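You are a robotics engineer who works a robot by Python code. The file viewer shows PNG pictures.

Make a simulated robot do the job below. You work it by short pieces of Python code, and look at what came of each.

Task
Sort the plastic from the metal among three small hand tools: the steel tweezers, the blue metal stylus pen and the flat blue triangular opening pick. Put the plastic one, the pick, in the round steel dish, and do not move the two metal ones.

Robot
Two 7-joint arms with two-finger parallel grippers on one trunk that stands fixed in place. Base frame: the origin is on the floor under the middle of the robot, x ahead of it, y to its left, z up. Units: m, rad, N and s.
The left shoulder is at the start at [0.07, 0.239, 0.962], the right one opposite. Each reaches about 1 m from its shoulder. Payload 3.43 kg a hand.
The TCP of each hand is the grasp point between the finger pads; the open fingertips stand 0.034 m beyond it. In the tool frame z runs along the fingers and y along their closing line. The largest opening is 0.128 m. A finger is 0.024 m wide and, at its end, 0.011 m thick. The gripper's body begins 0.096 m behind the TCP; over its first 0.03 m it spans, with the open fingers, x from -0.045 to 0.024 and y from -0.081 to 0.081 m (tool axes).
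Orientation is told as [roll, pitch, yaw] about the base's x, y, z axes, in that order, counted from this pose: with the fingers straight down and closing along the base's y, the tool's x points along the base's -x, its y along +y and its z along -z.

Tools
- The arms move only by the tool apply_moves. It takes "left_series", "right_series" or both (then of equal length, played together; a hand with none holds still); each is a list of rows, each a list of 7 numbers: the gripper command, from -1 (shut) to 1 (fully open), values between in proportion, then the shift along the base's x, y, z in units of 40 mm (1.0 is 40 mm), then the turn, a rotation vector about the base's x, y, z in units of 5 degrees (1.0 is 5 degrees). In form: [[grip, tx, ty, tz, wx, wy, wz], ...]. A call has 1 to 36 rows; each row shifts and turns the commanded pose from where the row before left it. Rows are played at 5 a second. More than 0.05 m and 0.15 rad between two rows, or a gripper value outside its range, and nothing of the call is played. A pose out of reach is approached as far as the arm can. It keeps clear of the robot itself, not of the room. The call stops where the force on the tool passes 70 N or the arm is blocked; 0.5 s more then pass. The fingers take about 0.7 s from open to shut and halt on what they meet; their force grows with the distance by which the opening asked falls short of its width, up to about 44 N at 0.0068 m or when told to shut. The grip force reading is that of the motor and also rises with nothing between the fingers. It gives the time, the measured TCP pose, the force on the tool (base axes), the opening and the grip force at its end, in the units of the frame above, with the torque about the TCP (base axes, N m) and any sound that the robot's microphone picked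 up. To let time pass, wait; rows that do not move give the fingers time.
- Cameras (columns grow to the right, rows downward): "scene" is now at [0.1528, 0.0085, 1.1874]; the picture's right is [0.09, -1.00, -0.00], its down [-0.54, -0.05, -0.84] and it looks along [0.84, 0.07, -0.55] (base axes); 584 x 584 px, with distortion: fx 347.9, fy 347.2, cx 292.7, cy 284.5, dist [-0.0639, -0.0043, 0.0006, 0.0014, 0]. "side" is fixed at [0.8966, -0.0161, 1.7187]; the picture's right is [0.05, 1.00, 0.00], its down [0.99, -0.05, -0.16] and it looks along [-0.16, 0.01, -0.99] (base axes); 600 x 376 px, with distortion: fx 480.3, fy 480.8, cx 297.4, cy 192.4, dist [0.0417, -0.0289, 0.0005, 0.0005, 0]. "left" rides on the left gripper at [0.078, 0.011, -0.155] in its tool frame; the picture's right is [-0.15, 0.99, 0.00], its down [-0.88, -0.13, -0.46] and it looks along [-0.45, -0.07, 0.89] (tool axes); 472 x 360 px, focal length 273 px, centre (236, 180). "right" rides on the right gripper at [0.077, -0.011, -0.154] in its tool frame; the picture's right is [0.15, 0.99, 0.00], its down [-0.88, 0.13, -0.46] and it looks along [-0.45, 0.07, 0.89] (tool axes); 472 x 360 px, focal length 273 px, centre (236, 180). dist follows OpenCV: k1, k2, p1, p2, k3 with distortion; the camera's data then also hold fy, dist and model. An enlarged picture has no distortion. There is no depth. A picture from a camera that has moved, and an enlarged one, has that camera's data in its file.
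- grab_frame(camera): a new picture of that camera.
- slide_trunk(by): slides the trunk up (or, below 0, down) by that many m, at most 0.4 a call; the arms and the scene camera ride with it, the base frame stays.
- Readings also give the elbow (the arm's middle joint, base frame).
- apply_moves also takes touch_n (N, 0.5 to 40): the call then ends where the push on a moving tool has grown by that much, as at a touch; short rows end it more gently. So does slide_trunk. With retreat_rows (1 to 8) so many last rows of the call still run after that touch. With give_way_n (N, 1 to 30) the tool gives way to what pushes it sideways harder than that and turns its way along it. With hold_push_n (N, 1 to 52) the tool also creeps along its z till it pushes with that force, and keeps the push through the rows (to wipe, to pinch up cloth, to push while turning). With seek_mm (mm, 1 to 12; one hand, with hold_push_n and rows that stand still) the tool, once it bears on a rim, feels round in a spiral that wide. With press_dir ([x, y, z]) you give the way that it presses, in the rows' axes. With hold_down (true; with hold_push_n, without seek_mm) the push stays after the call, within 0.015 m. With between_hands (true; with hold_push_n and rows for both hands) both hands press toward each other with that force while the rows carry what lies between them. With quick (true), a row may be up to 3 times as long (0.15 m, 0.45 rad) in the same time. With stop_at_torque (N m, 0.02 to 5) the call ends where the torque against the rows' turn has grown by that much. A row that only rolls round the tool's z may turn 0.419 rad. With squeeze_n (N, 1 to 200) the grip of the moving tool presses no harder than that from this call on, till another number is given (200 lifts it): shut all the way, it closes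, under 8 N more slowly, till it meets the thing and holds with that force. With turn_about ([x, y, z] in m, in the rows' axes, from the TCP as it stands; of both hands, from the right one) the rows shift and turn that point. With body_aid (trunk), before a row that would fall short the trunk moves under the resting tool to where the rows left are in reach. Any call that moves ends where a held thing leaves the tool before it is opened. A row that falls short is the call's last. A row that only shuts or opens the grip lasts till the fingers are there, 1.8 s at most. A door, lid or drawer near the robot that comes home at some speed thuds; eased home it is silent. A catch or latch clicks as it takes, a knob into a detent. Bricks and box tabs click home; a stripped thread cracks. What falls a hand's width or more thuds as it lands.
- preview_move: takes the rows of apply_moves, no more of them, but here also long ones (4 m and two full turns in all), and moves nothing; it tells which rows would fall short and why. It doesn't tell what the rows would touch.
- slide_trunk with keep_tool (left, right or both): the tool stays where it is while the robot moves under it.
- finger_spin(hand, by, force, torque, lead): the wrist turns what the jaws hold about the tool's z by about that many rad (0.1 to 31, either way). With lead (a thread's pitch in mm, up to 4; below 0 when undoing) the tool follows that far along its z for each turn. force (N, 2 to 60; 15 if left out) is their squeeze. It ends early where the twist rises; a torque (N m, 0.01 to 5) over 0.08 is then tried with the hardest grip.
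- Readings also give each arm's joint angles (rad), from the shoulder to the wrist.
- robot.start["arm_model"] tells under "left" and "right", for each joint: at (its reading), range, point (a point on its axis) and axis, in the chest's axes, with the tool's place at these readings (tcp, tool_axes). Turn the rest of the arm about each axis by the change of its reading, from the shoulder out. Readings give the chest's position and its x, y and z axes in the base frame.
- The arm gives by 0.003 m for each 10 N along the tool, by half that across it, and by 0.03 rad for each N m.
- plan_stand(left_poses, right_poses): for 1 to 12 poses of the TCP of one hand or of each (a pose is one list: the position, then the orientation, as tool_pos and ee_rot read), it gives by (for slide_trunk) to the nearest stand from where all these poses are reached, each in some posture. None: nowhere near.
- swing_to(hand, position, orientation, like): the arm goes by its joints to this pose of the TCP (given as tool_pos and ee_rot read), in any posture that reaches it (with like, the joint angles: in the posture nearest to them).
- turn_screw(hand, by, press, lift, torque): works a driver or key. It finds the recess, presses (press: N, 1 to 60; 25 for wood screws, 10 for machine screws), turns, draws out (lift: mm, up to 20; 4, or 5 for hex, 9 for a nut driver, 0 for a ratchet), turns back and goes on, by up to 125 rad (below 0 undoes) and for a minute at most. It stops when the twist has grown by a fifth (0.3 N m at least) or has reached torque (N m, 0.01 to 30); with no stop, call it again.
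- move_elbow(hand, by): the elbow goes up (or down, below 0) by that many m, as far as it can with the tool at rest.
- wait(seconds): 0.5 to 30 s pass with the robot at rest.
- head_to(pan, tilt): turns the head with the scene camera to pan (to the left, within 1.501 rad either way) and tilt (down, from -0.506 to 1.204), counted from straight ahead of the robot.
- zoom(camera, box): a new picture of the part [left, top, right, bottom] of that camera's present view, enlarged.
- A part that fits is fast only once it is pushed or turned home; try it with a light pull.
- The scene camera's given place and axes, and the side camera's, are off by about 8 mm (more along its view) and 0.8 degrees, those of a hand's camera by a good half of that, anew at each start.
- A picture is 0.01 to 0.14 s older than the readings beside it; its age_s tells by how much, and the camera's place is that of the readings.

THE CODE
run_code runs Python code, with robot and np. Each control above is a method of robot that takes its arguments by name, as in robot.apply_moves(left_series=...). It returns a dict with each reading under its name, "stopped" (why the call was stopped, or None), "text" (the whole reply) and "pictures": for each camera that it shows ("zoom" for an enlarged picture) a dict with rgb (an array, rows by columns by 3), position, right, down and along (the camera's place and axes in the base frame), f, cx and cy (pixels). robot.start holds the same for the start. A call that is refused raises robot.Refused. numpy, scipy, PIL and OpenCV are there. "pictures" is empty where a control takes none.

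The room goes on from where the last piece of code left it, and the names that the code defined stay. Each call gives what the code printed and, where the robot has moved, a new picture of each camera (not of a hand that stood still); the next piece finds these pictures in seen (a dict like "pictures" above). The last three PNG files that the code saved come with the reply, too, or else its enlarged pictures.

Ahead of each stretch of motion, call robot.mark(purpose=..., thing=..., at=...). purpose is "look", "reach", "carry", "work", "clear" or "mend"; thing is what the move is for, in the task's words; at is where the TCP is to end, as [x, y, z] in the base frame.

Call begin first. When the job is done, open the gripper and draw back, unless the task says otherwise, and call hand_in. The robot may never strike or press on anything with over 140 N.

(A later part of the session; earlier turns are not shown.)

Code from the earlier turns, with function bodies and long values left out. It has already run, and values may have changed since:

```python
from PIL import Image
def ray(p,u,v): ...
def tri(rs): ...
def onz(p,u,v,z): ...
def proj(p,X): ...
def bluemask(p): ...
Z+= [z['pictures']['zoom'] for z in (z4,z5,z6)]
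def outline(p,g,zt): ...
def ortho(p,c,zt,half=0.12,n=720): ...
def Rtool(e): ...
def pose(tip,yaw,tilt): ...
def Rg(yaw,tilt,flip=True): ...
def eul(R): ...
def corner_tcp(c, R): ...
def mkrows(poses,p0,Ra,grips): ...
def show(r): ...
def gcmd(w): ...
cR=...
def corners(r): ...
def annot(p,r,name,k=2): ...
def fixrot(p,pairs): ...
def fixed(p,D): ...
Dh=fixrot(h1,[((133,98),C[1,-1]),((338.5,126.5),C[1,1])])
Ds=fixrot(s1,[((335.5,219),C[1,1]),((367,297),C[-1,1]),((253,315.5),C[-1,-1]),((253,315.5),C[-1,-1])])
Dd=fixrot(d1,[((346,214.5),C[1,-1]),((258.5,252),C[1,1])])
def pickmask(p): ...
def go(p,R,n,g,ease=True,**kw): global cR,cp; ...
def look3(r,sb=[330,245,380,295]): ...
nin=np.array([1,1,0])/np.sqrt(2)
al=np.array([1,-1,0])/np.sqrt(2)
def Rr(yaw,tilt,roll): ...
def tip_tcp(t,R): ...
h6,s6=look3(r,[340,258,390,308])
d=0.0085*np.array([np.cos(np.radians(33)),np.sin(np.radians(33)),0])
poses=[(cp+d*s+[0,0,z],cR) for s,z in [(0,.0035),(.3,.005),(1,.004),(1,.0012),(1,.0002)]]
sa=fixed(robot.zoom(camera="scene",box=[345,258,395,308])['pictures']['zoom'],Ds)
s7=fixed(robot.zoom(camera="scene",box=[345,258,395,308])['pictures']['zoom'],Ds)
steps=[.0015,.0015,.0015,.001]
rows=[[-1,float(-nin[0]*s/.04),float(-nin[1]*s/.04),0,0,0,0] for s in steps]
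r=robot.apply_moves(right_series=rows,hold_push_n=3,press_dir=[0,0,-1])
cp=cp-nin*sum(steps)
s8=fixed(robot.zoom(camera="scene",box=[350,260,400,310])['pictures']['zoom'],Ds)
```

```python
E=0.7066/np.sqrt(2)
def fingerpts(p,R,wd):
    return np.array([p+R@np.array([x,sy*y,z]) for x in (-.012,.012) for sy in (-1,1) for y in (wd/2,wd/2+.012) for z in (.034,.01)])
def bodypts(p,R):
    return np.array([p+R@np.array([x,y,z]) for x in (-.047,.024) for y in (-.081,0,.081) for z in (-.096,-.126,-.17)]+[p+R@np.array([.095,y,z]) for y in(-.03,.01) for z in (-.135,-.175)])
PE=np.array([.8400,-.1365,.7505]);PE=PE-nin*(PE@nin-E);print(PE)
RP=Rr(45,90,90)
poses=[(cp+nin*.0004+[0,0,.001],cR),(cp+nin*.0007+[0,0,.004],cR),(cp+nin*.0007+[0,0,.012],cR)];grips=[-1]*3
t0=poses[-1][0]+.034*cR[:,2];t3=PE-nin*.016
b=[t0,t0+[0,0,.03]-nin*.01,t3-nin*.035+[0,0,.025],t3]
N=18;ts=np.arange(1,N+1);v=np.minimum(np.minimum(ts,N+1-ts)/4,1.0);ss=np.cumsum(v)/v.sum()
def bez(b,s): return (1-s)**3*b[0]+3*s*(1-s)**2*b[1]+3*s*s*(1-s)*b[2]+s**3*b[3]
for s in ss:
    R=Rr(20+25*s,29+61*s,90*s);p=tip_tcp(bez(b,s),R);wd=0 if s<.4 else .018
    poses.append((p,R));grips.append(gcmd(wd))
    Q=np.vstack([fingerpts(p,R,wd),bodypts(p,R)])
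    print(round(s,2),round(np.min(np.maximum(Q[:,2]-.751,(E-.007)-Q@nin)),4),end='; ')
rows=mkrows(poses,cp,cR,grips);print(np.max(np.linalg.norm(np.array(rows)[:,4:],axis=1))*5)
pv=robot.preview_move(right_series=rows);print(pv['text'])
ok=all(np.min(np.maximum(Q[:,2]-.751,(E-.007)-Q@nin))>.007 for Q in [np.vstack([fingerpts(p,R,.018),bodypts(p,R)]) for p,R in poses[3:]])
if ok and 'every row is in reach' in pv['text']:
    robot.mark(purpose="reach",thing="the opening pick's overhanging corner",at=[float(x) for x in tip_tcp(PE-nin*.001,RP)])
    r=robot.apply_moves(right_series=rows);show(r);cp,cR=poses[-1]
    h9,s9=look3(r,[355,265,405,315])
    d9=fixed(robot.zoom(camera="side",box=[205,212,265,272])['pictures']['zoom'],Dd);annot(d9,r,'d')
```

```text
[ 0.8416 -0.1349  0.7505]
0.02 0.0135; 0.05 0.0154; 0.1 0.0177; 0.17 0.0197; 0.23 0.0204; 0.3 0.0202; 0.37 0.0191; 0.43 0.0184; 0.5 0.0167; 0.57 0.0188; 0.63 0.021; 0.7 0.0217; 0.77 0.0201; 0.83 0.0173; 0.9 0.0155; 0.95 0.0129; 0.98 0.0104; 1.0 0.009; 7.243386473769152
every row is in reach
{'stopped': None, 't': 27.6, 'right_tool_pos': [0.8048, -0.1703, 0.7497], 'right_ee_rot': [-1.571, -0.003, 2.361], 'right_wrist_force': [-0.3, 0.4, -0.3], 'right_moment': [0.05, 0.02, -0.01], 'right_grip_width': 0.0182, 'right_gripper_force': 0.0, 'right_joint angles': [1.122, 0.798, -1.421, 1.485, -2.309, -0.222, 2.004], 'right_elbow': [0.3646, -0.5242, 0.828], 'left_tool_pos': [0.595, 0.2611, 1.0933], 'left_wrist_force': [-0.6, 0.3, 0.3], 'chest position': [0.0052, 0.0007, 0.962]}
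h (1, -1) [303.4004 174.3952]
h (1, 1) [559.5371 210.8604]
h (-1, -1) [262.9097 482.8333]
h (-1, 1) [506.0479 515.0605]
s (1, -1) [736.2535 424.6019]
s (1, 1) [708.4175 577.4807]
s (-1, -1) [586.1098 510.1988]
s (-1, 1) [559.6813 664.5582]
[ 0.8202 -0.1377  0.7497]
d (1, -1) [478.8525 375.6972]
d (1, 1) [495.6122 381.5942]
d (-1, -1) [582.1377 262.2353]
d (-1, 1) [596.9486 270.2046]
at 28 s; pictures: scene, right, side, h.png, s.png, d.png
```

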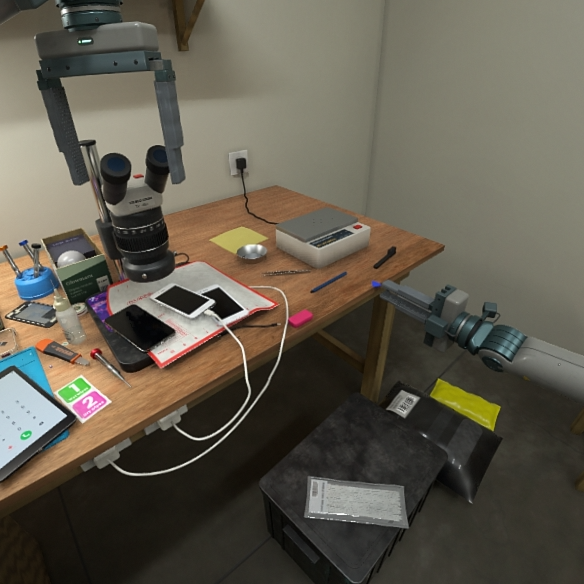

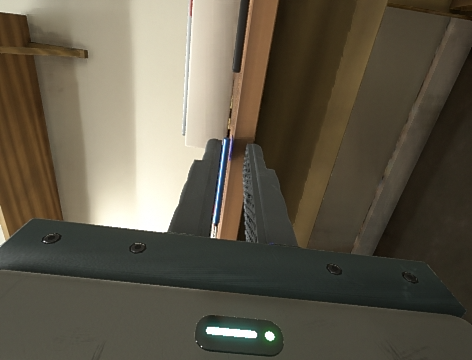

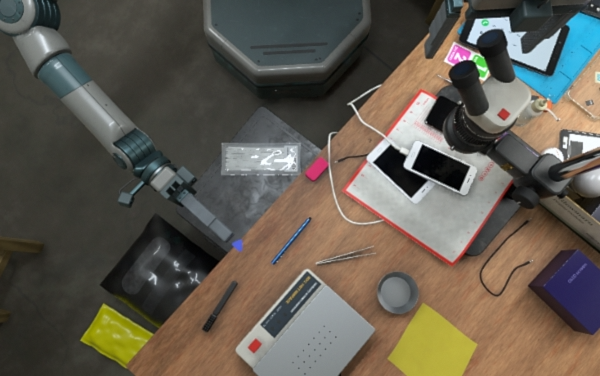

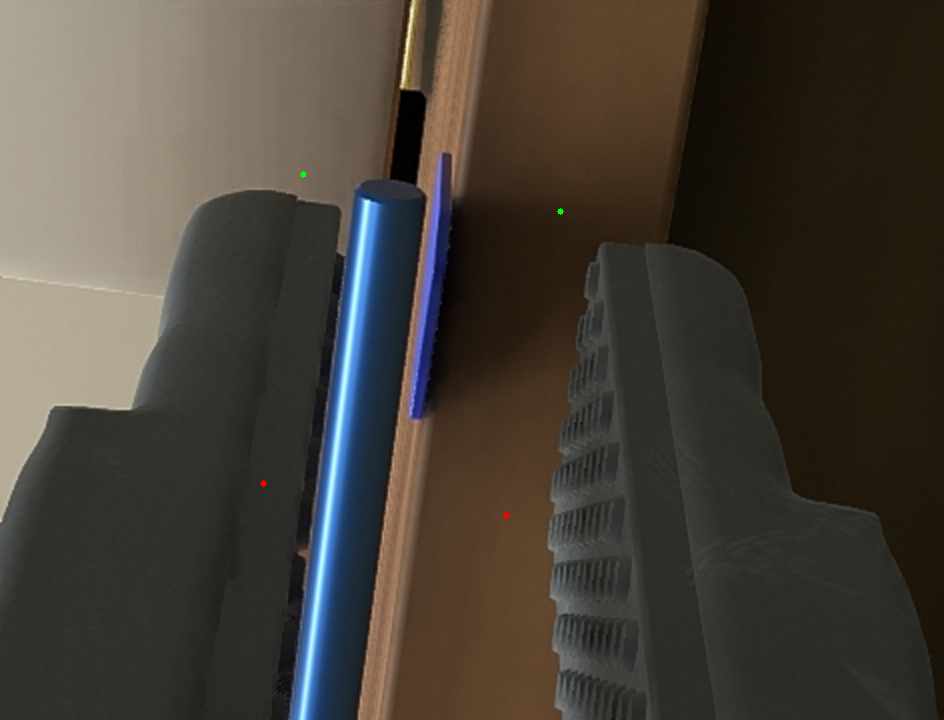

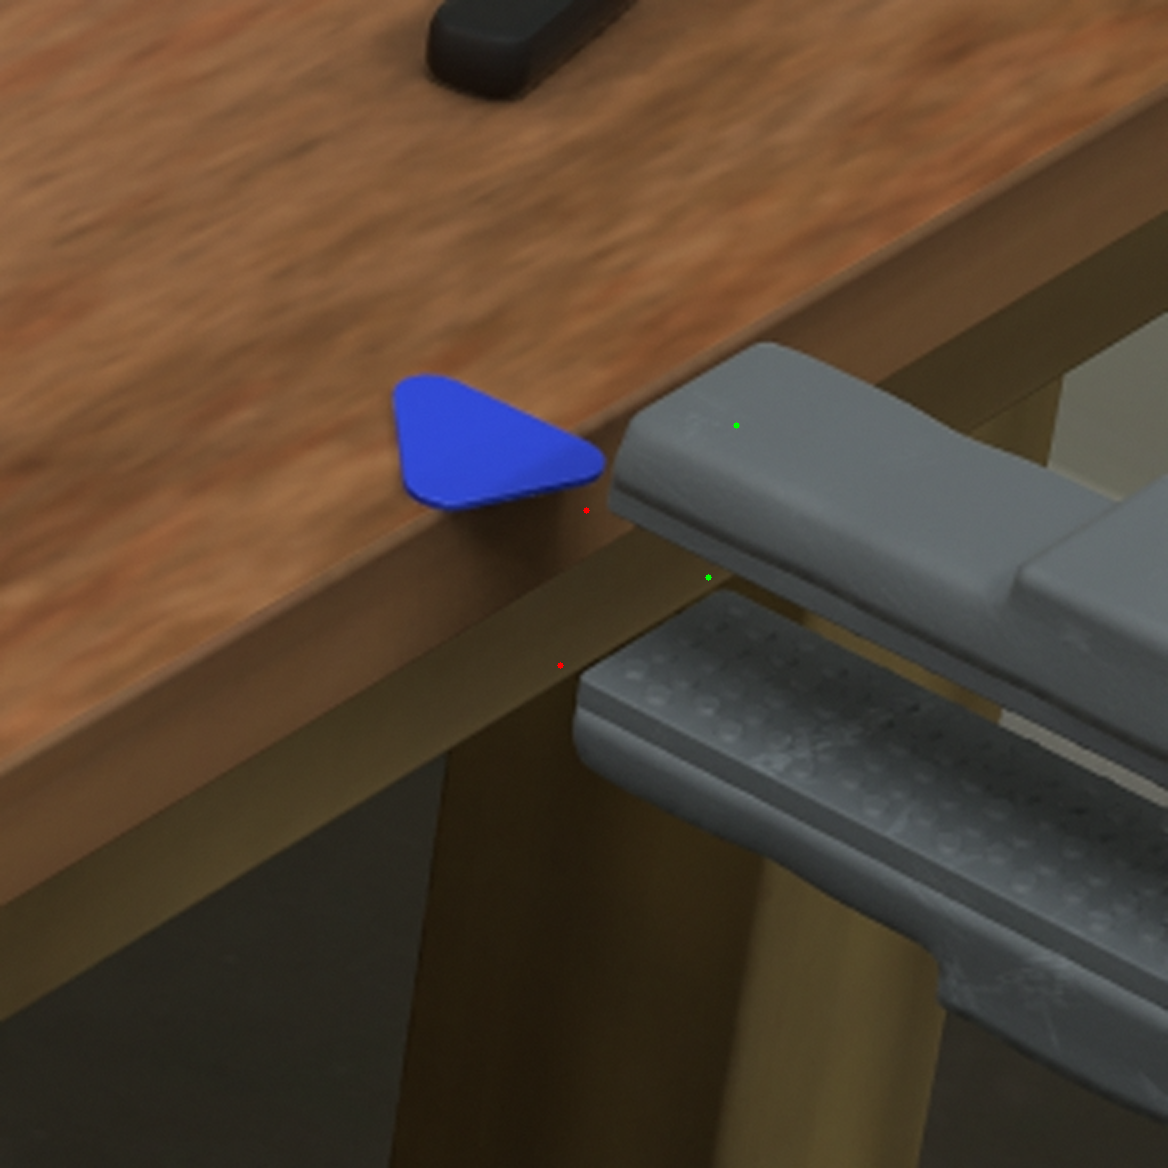

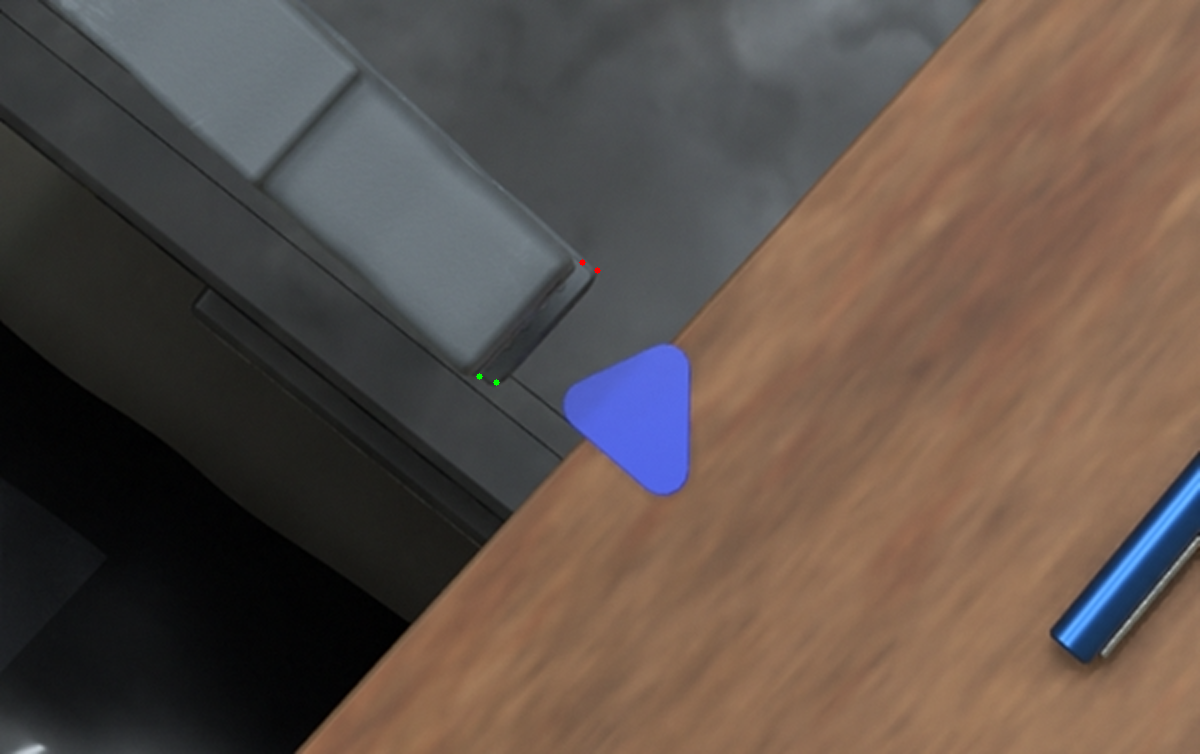

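```python
C=corners(r)
h9b=fixed(h9,fixrot(h9,[((169.5,102.5),C[1,-1]),((300.5,121.5),C[1,1])]))
ed=[onz(d9,a/2,b/2,.749) for a,b in [(985,0),(678,343),(583,440),(298,754)]];print([e@nin for e in ed])
ft=[onz(d9,a/2,b/2,.737) for a,b in [(597,279),(505,381)]];print([f@nin for f in ft],[f@al for f in ft])
c,cn=pickmask(d9);P=np.array([onz(d9,a,b,.7505) for a,b in cn]);Ee=(ed[1]+ed[2])@nin/2
print('overhang',Ee-(P@nin).min(),'centroid in',onz(d9,*c,.7505)@nin-Ee,'al',(P[P@nin<Ee-.001]@al).min(),(P[P@nin<Ee-.001]@al).max())
vx=P[np.argmin(P@(nin-.4*al))];o,dd=ray(h9b,443/2,245/2);t=np.linalg.norm((vx-o)[:2])/np.linalg.norm(dd[:2])
dz=(o+t*dd)[2]-(C[1,1]+C[1,-1])[2]/2;print('dz',dz)
gap=Ee-max(f@nin for f in ft);print('gap',gap)
if 0.012<gap<0.022 and abs(dz)<.003:
    r=go(cp+nin*(gap-.0013)+[0,0,dz+.0003]-al*.0005,cR,6,gcmd(.018),touch_n=4)
    h9,s9=look3(r,[355,265,405,315])
    d9=fixed(robot.zoom(camera="side",box=[205,212,265,272])['pictures']['zoom'],Dd);annot(d9,r,'d')
```

```text
[np.float64(0.5004541514437484), np.float64(0.5012788229495058), np.float64(0.5005395579135483), np.float64(0.5008206135579808)]
[np.float64(0.48295768181758264), np.float64(0.483163198364772)] [np.float64(0.6784360596227542), np.float64(0.7004074114249671)]
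overhang 0.007599561371891772 centroid in 0.0036526334599243926 al 0.6786061690222065 0.6977503851853376
dz 0.0012563245851984206
gap 0.017745992066755034
{'stopped': None, 't': 29.3, 'right_tool_pos': [0.8166, -0.1572, 0.7493], 'right_ee_rot': [-1.571, -0.003, 2.361], 'right_wrist_force': [-0.4, -0.2, -0.8], 'right_moment': [0.01, -0.02, 0.04], 'right_grip_width': 0.0182, 'right_gripper_force': 0.2, 'right_joint angles': [1.14, 0.759, -1.431, 1.449, -2.302, -0.218, 2.002], 'right_elbow': [0.3739, -0.5094, 0.8285], 'left_tool_pos': [0.5951, 0.2611, 1.0933], 'left_wrist_force': [-0.4, -0.7, 0.4], 'chest position': [0.0053, 0.0008, 0.962]}
h (1, -1) [331.1688 185.067 ]
h (1, 1) [588.1511 221.3838]
h (-1, -1) [289.1105 494.3565]
h (-1, 1) [533.046  526.3726]
s (1, -1) [586.0806 358.9616]
s (1, 1) [560.4079 510.6071]
s (-1, -1) [435.508  442.3151]
s (-1, 1) [411.2649 595.4287]
[ 0.832  -0.1246  0.7493]
d (1, -1) [564.4113 446.3485]
d (1, 1) [579.6118 450.9473]
d (-1, -1) [667.592 332.528]
d (-1, 1) [680.8474 339.2121]
at 29 s; pictures: scene, right, side, h.png, s.png, d.png
```

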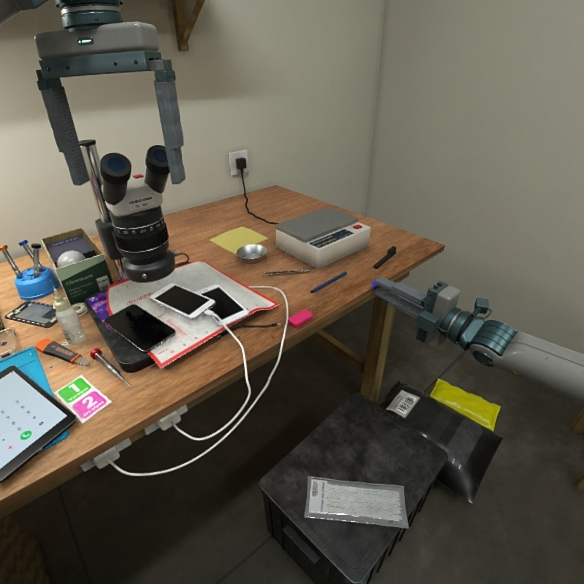

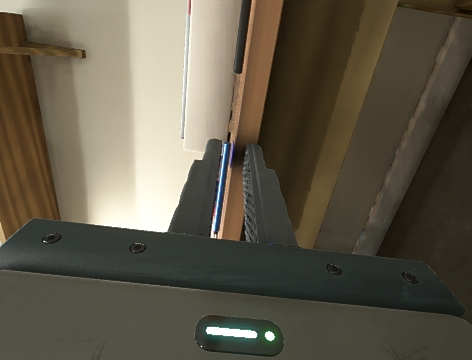

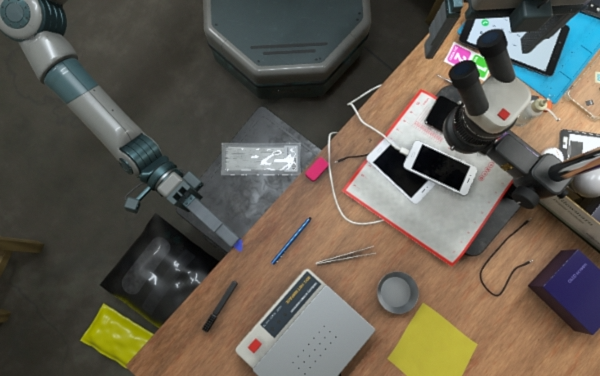

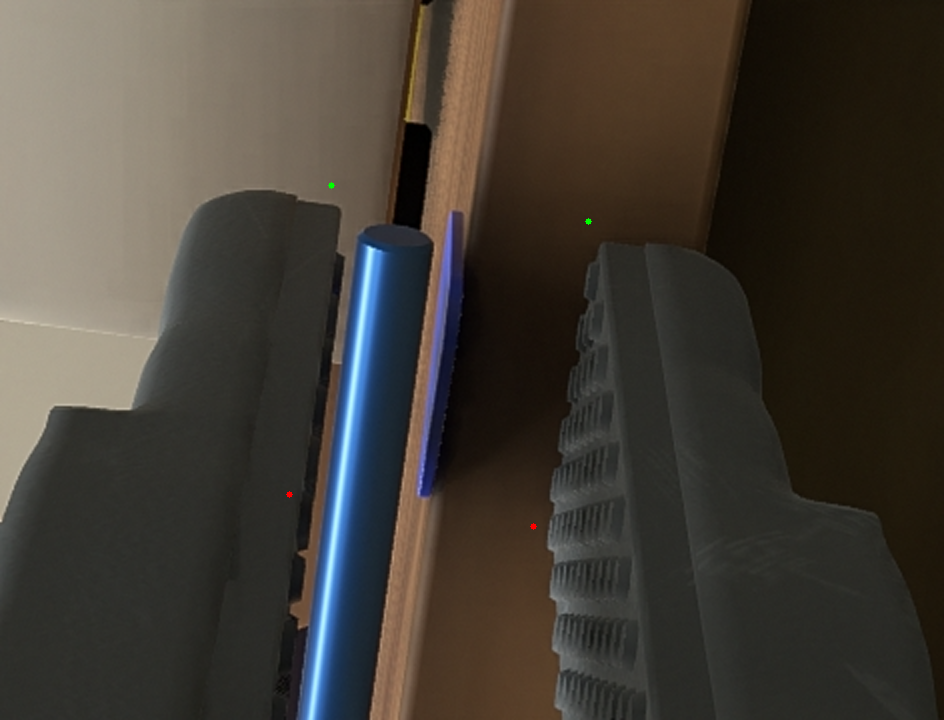

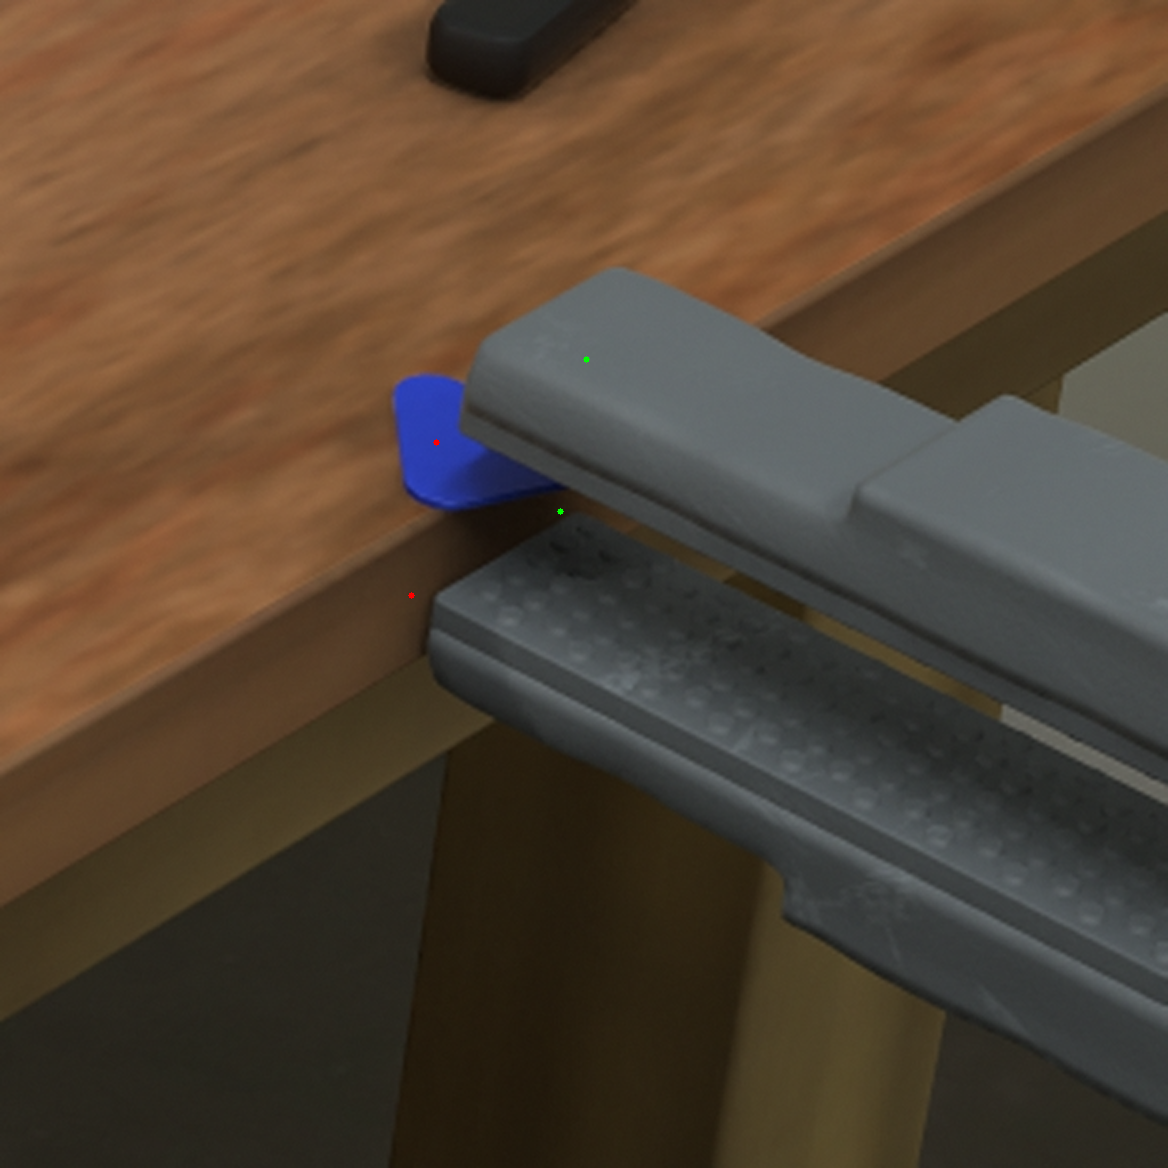

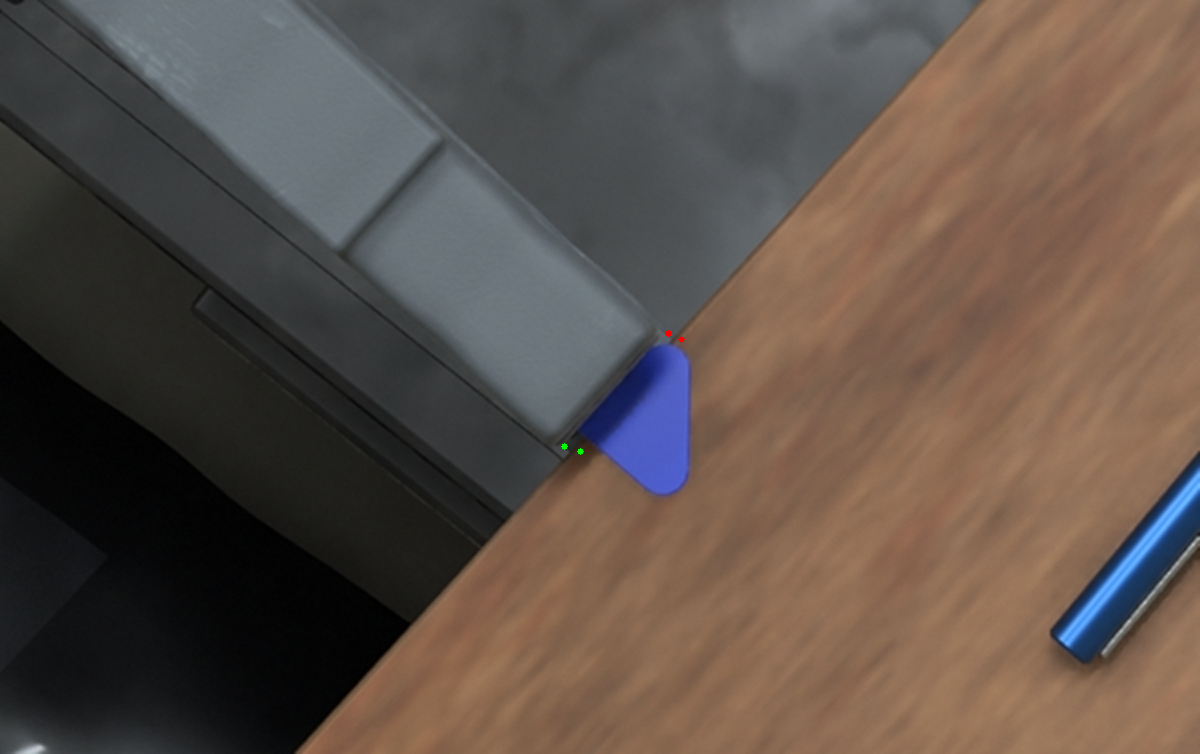

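```python
r=robot.apply_moves(right_series=[[gcmd(.013),0,0,.0006/.04,0,0,0],[gcmd(.009),0,0,0,0,0,0],[gcmd(.005),0,0,0,0,0,0],[-1,0,0,0,0,0,0]],squeeze_n=7);show(r);cp=cp+[0,0,.0006]
h9,s9=look3(r,[355,265,405,315])
d9=fixed(robot.zoom(camera="side",box=[205,212,265,272])['pictures']['zoom'],Dd);annot(d9,r,'d')
```

```text
{'stopped': None, 't': 30.5, 'right_tool_pos': [0.8154, -0.1574, 0.7509], 'right_ee_rot': [-1.569, -0.006, 2.359], 'right_wrist_force': [-0.2, -0.8, 0.2], 'right_moment': [0.01, 0.02, -0.02], 'right_grip_width': 0.0001, 'right_gripper_force': 17.9, 'right_joint angles': [1.143, 0.759, -1.435, 1.449, -2.3, -0.218, 2.005], 'right_elbow': [0.3725, -0.5096, 0.8288], 'left_tool_pos': [0.595, 0.2611, 1.0933], 'left_wrist_force': [0.2, -0.4, 0.3], 'chest position': [0.0052, 0.0007, 0.962]}
h (1, -1) [431.5149 222.5103]
h (1, 1) [432.9275 222.709 ]
h (-1, -1) [384.4764 528.1023]
h (-1, 1) [385.8168 528.2777]
s (1, -1) [579.9022 428.8882]
s (1, 1) [579.7603 429.7255]
s (-1, -1) [429.5312 512.244 ]
s (-1, 1) [429.3971 513.0895]
[ 0.8309 -0.1248  0.7509]
d (1, -1) [568.9129 440.9712]
d (1, 1) [568.9973 440.995 ]
d (-1, -1) [671.4312 328.2418]
d (-1, 1) [671.5048 328.2771]
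at 31 s; pictures: scene, right, side, h.png, s.png, d.png
```

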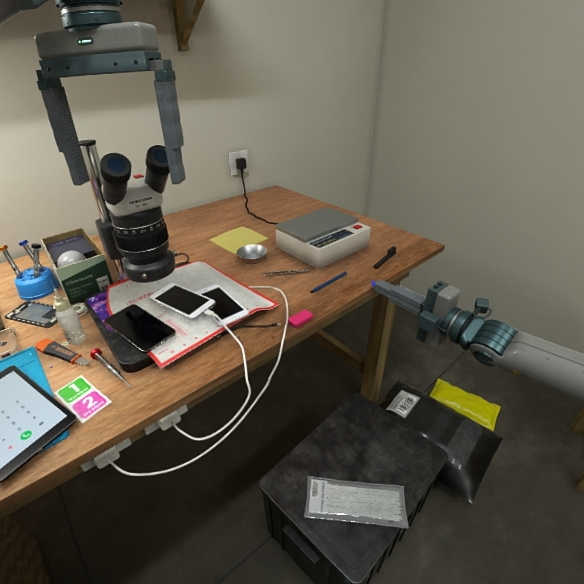

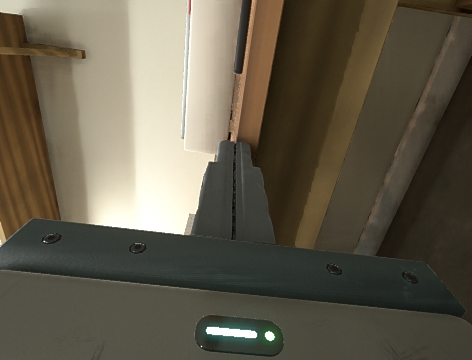

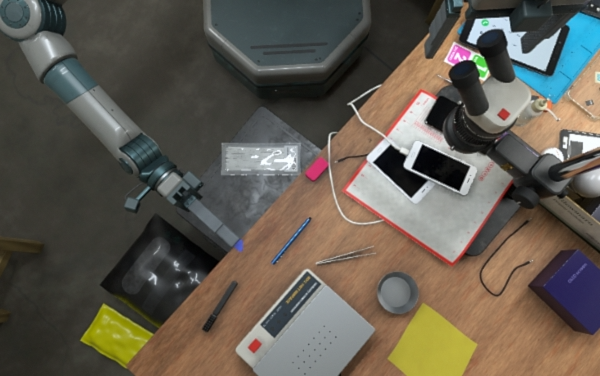

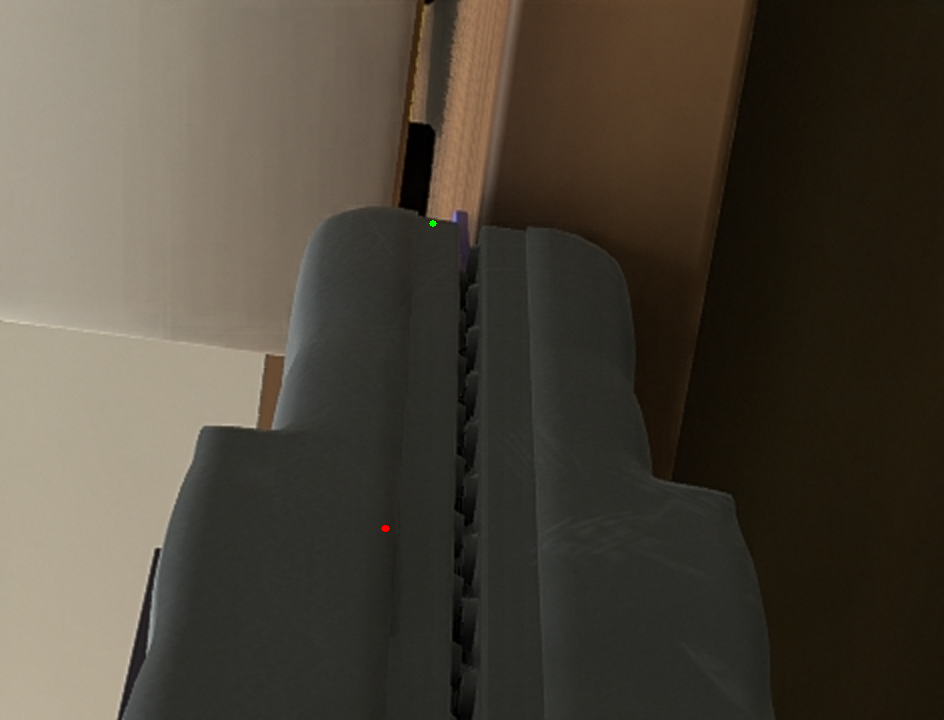

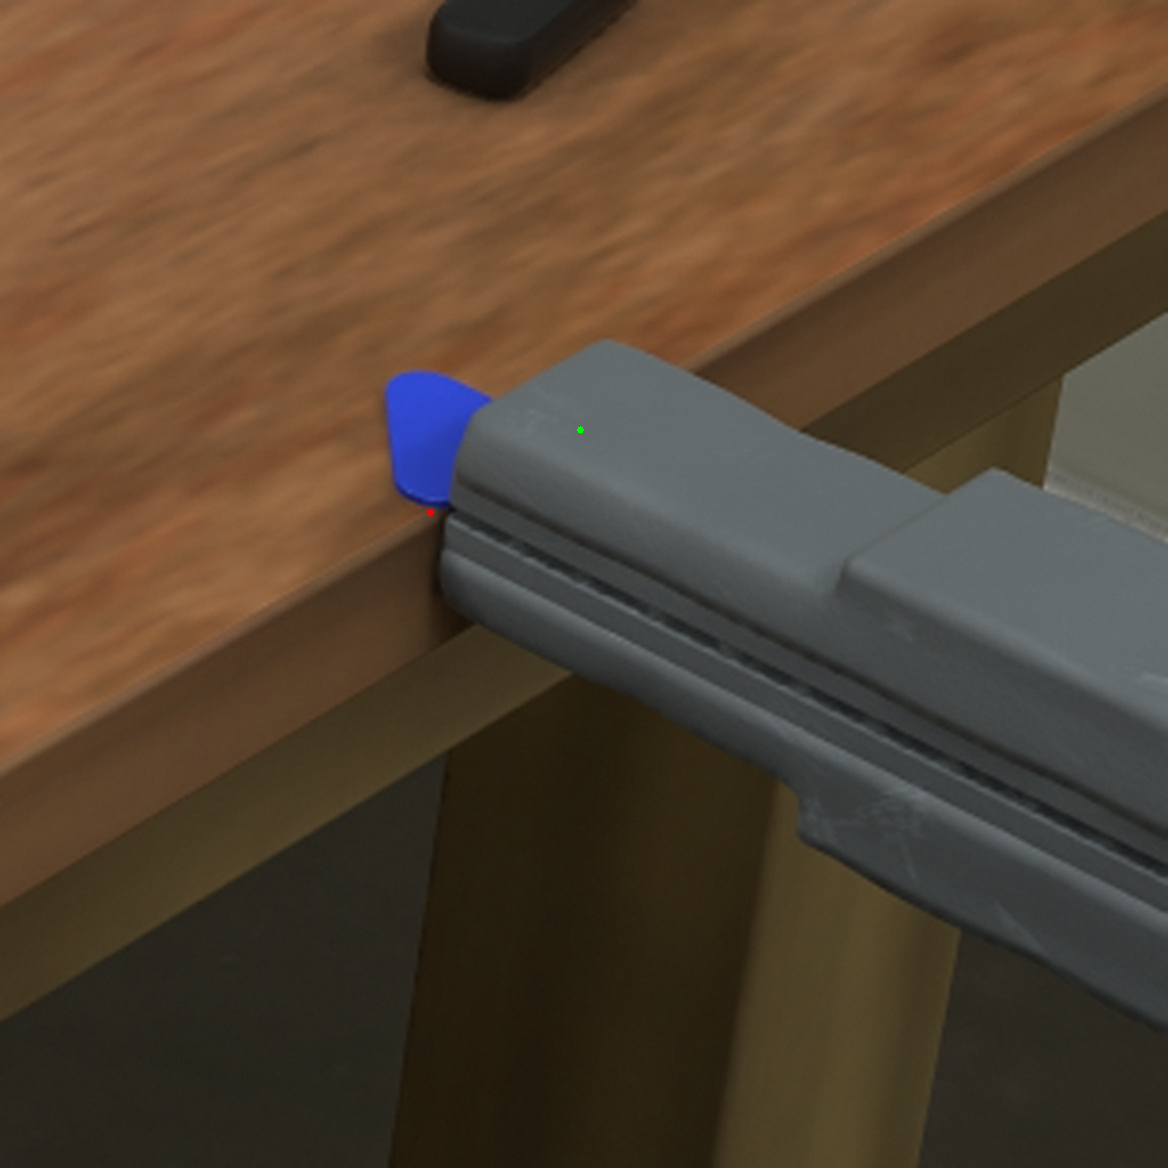

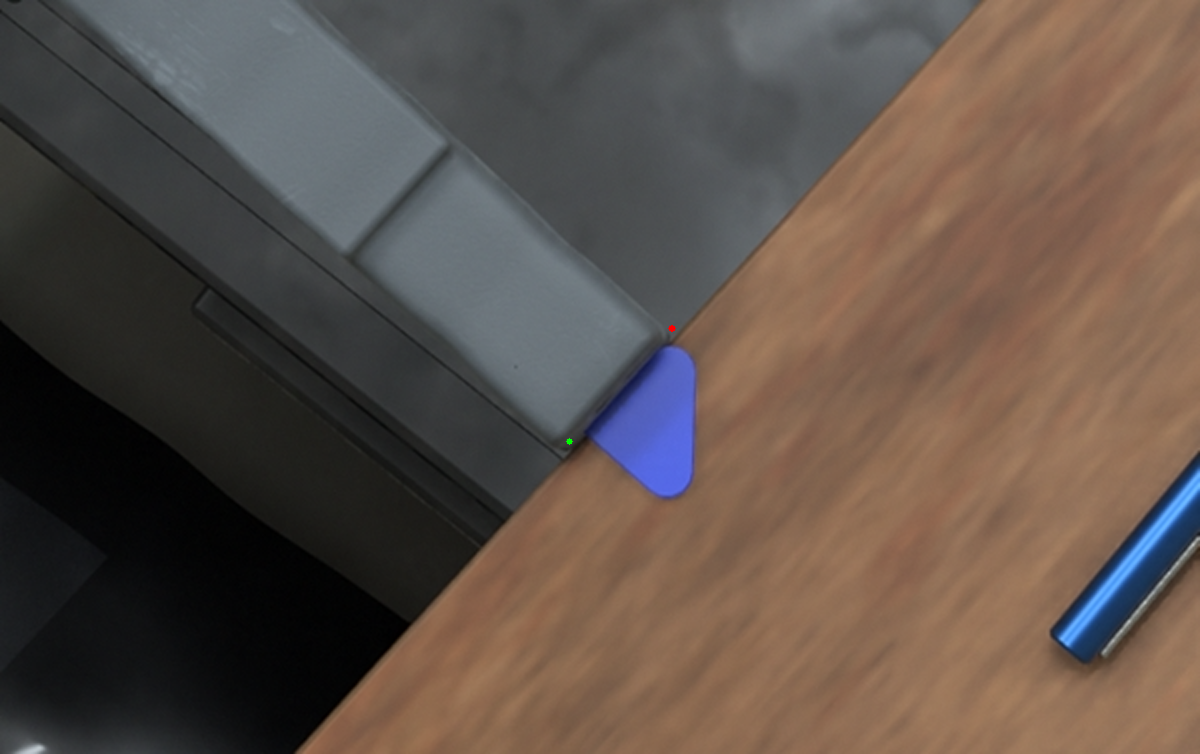

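```python
sd=fixed(robot.zoom(camera="scene",box=[222,222,282,282])['pictures']['zoom'],Ds)
dd_=fixed(robot.zoom(camera="side",box=[365,260,430,325])['pictures']['zoom'],Dd)
Zs=fixed(Z[3],Ds);Zd=fixed(Z[4],Dd)
DC,e=tri([ray(Zs,277,271),ray(Zd,310,180)]);print(DC,e)
W1=onz(fixed(Z[1],Dd),400,178,.805);W2=onz(fixed(Z[1],Dd),222,375,.805);W3=onz(Zd,227,318,.815);print(W1,W2,W3)
def warmer_clear(Q):
    a=(W2-W1)[:2];a/=np.linalg.norm(a);b_=(W3-W1)[:2];b_/=np.linalg.norm(b_)
    da=np.maximum(0,-(Q[:,:2]-W1[:2])@a);db=np.maximum(0,-(Q[:,:2]-W1[:2])@b_);dz=np.maximum(0,Q[:,2]-.82)
    return np.sqrt(da**2+db**2+dz**2).min(),np.sqrt(da**2+db**2).min()
t0=cp+.034*cR[:,2]
lift=[(cp+[0,0,z]-nin*o,cR) for z,o in [(.002,.0005),(.007,.001),(.015,.001),(.026,0)]]
t1=lift[-1][0]+.034*cR[:,2]
RD=Rr(25,63,0);ud=np.array([np.cos(np.radians(25)),np.sin(np.radians(25)),0])
cD=np.array([DC[0],DC[1],.760])-.005*ud
pD=corner_tcp(cD,RD);t3=pD+.034*RD[:,2]+[0,0,.028]
b=[t1,t1+[0.005,0.005,.085],np.array([.85,.13,.87]),t3]
N=22;ts=np.arange(1,N+1);v=np.minimum(np.minimum(ts+2,N+1-ts)/5,1.0);ss=np.cumsum(v)/v.sum()
carry=[]
for s in ss:
    q=min(1,s/.7);R=Rr(45-20*s,90-27*q,90*(1-q));p=tip_tcp(bez(b,s),R);carry.append((p,R))
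    Q=np.vstack([fingerpts(p,R,.002),bodypts(p,R),[p+.053*R[:,2]]])
    print(round(s,2),bez(b,s),'table',round(np.min(np.maximum(Q[:,2]-.75,E-Q@nin)),3),'warmer',np.round(warmer_clear(Q),3))
rows=mkrows(lift+carry+[(pD,RD)],cp,cR,[-1]*40);print(np.max(np.linalg.norm(np.array(rows)[:,4:],axis=1))*5)
print(robot.preview_move(right_series=rows)['text']);print(bodypts(pD,RD)[:9])
```

```text
[0.9529 0.1775 0.7653] [np.float64(0.0003627033137215529), np.float64(0.0003627033137216049)]
[0.8953 0.0027 0.805 ] [ 0.9857 -0.0895  0.805 ] [1.0128 0.1216 0.815 ]
0.03 [ 0.842  -0.1331  0.7863] table 0.023 warmer [0.115 0.115]
0.07 [ 0.8426 -0.1294  0.7958] table 0.031 warmer [0.112 0.112]
0.12 [ 0.8435 -0.1216  0.8066] table 0.041 warmer [0.106 0.106]
0.18 [ 0.8445 -0.1107  0.8161] table 0.05 warmer [0.097 0.097]
0.23 [ 0.8459 -0.0971  0.8244] table 0.057 warmer [0.087 0.087]
0.28 [ 0.8475 -0.081   0.8314] table 0.064 warmer [0.075 0.075]
0.33 [ 0.8496 -0.063   0.8371] table 0.07 warmer [0.062 0.06 ]
0.38 [ 0.8522 -0.0434  0.8416] table 0.075 warmer [0.048 0.045]
0.43 [ 0.8554 -0.0226  0.8449] table 0.064 warmer [0.035 0.029]
0.48 [ 0.8592 -0.0009  0.8469] table 0.063 warmer [0.031 0.022]
0.54 [0.8639 0.0212 0.8477] table 0.075 warmer [0.035 0.021]
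0.59 [0.8693 0.0434 0.8472] table 0.084 warmer [0.041 0.031]
0.64 [0.8757 0.0653 0.8455] table 0.083 warmer [0.05  0.043]
0.69 [0.8831 0.0865 0.8425] table 0.082 warmer [0.058 0.054]
0.74 [0.8916 0.1066 0.8383] table 0.078 warmer [0.066 0.057]
0.79 [0.9012 0.1253 0.8329] table 0.072 warmer [0.072 0.046]
0.85 [0.9122 0.1421 0.8262] table 0.066 warmer [0.07  0.042]
0.9 [0.9244 0.1567 0.8183] table 0.058 warmer [0.061 0.044]
0.94 [0.9353 0.1665 0.811 ] table 0.05 warmer [0.057 0.045]
0.97 [0.944  0.1726 0.8051] table 0.044 warmer [0.055 0.044]
0.99 [0.9501 0.1761 0.8009] table 0.04 warmer [0.054 0.044]
1.0 [0.9533 0.1777 0.7987] table 0.038 warmer [0.054 0.043]
6.930522051749421
every row is in reach
[[0.7948 0.1931 0.7878]
 [0.7705 0.1818 0.8015]
 [0.735  0.1652 0.8214]
 [0.829  0.1197 0.7878]
 [0.8048 0.1084 0.8015]
 [0.7692 0.0918 0.8214]
 [0.8632 0.0463 0.7878]
 [0.839  0.035  0.8015]
 [0.8035 0.0184 0.8214]]
at 31 s; pictures: scene, side, 174_zoom.png, 175_zoom.png
```

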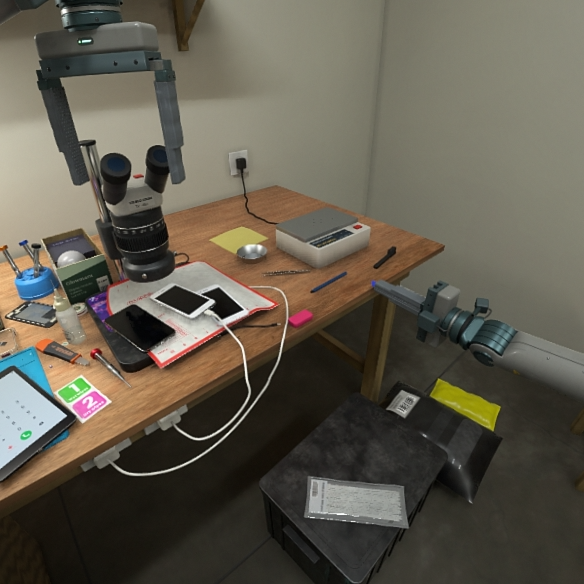

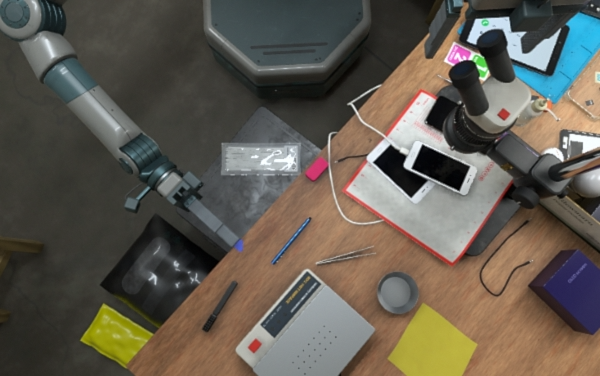

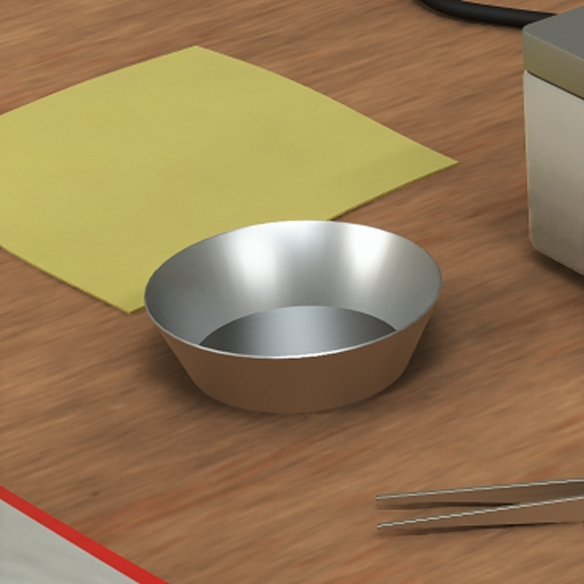

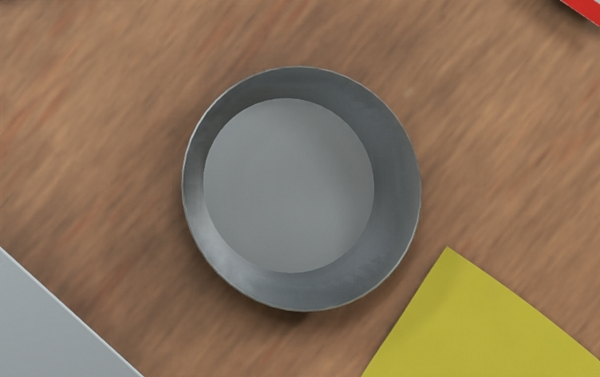

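```python
robot.mark(purpose="carry",thing="the opening pick to the round steel dish",at=[float(x) for x in pD])
poses=lift+carry
r=robot.apply_moves(right_series=mkrows(poses,cp,cR,[-1]*40));show(r)
if not r['stopped']: cp,cR=poses[-1]
ha=fixed(robot.zoom(camera="right",box=[150,110,320,240])['pictures']['zoom'],Dh)
sa=fixed(robot.zoom(camera="scene",box=[220,210,290,280])['pictures']['zoom'],Ds)
da=fixed(robot.zoom(camera="side",box=[360,255,430,325])['pictures']['zoom'],Dd)
annot(ha,r,'h');annot(sa,r,'s');annot(da,r,'d');print(corners(r))
```

```text
{'stopped': None, 't': 36.9, 'right_tool_pos': [0.9261, 0.1661, 0.8138], 'right_ee_rot': [-0.007, 1.101, -2.708], 'right_wrist_force': [-0.8, -0.1, -0.1], 'right_moment': [0.03, 0.0, -0.05], 'right_grip_width': 0.0001, 'right_gripper_force': 17.7, 'right_joint angles': [1.595, -0.105, -1.787, 0.792, -2.251, 0.531, 0.99], 'right_elbow': [0.4944, -0.1653, 0.9661], 'left_tool_pos': [0.5952, 0.2618, 1.0936], 'left_wrist_force': [0.1, 0.2, 0.1], 'chest position': [0.0036, 0.0016, 0.9635]}
h (1, -1) [463.4086 161.6605]
h (1, 1) [464.1613 161.7676]
h (-1, -1) [437.564  325.3613]
h (-1, 1) [438.2786 325.456 ]
s (1, -1) [512.5863 415.5159]
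s (1, 1) [513.2144 415.4245]
s (-1, -1) [538.4669 569.7871]
s (-1, 1) [539.0919 569.6909]
d (1, -1) [708.3879 449.3574]
d (1, 1) [707.8832 449.6392]
d (-1, -1) [650.5258 386.5325]
d (-1, 1) [650.0331 386.8069]
{(1, -1): array([0.9584, 0.1814, 0.8091]), (1, 1): array([0.9585, 0.1813, 0.8091]), (-1, -1): array([0.9486, 0.1768, 0.7877]), (-1, 1): array([0.9486, 0.1767, 0.7877])}
at 37 s; pictures: scene, right, side, h.png, s.png, d.png
```

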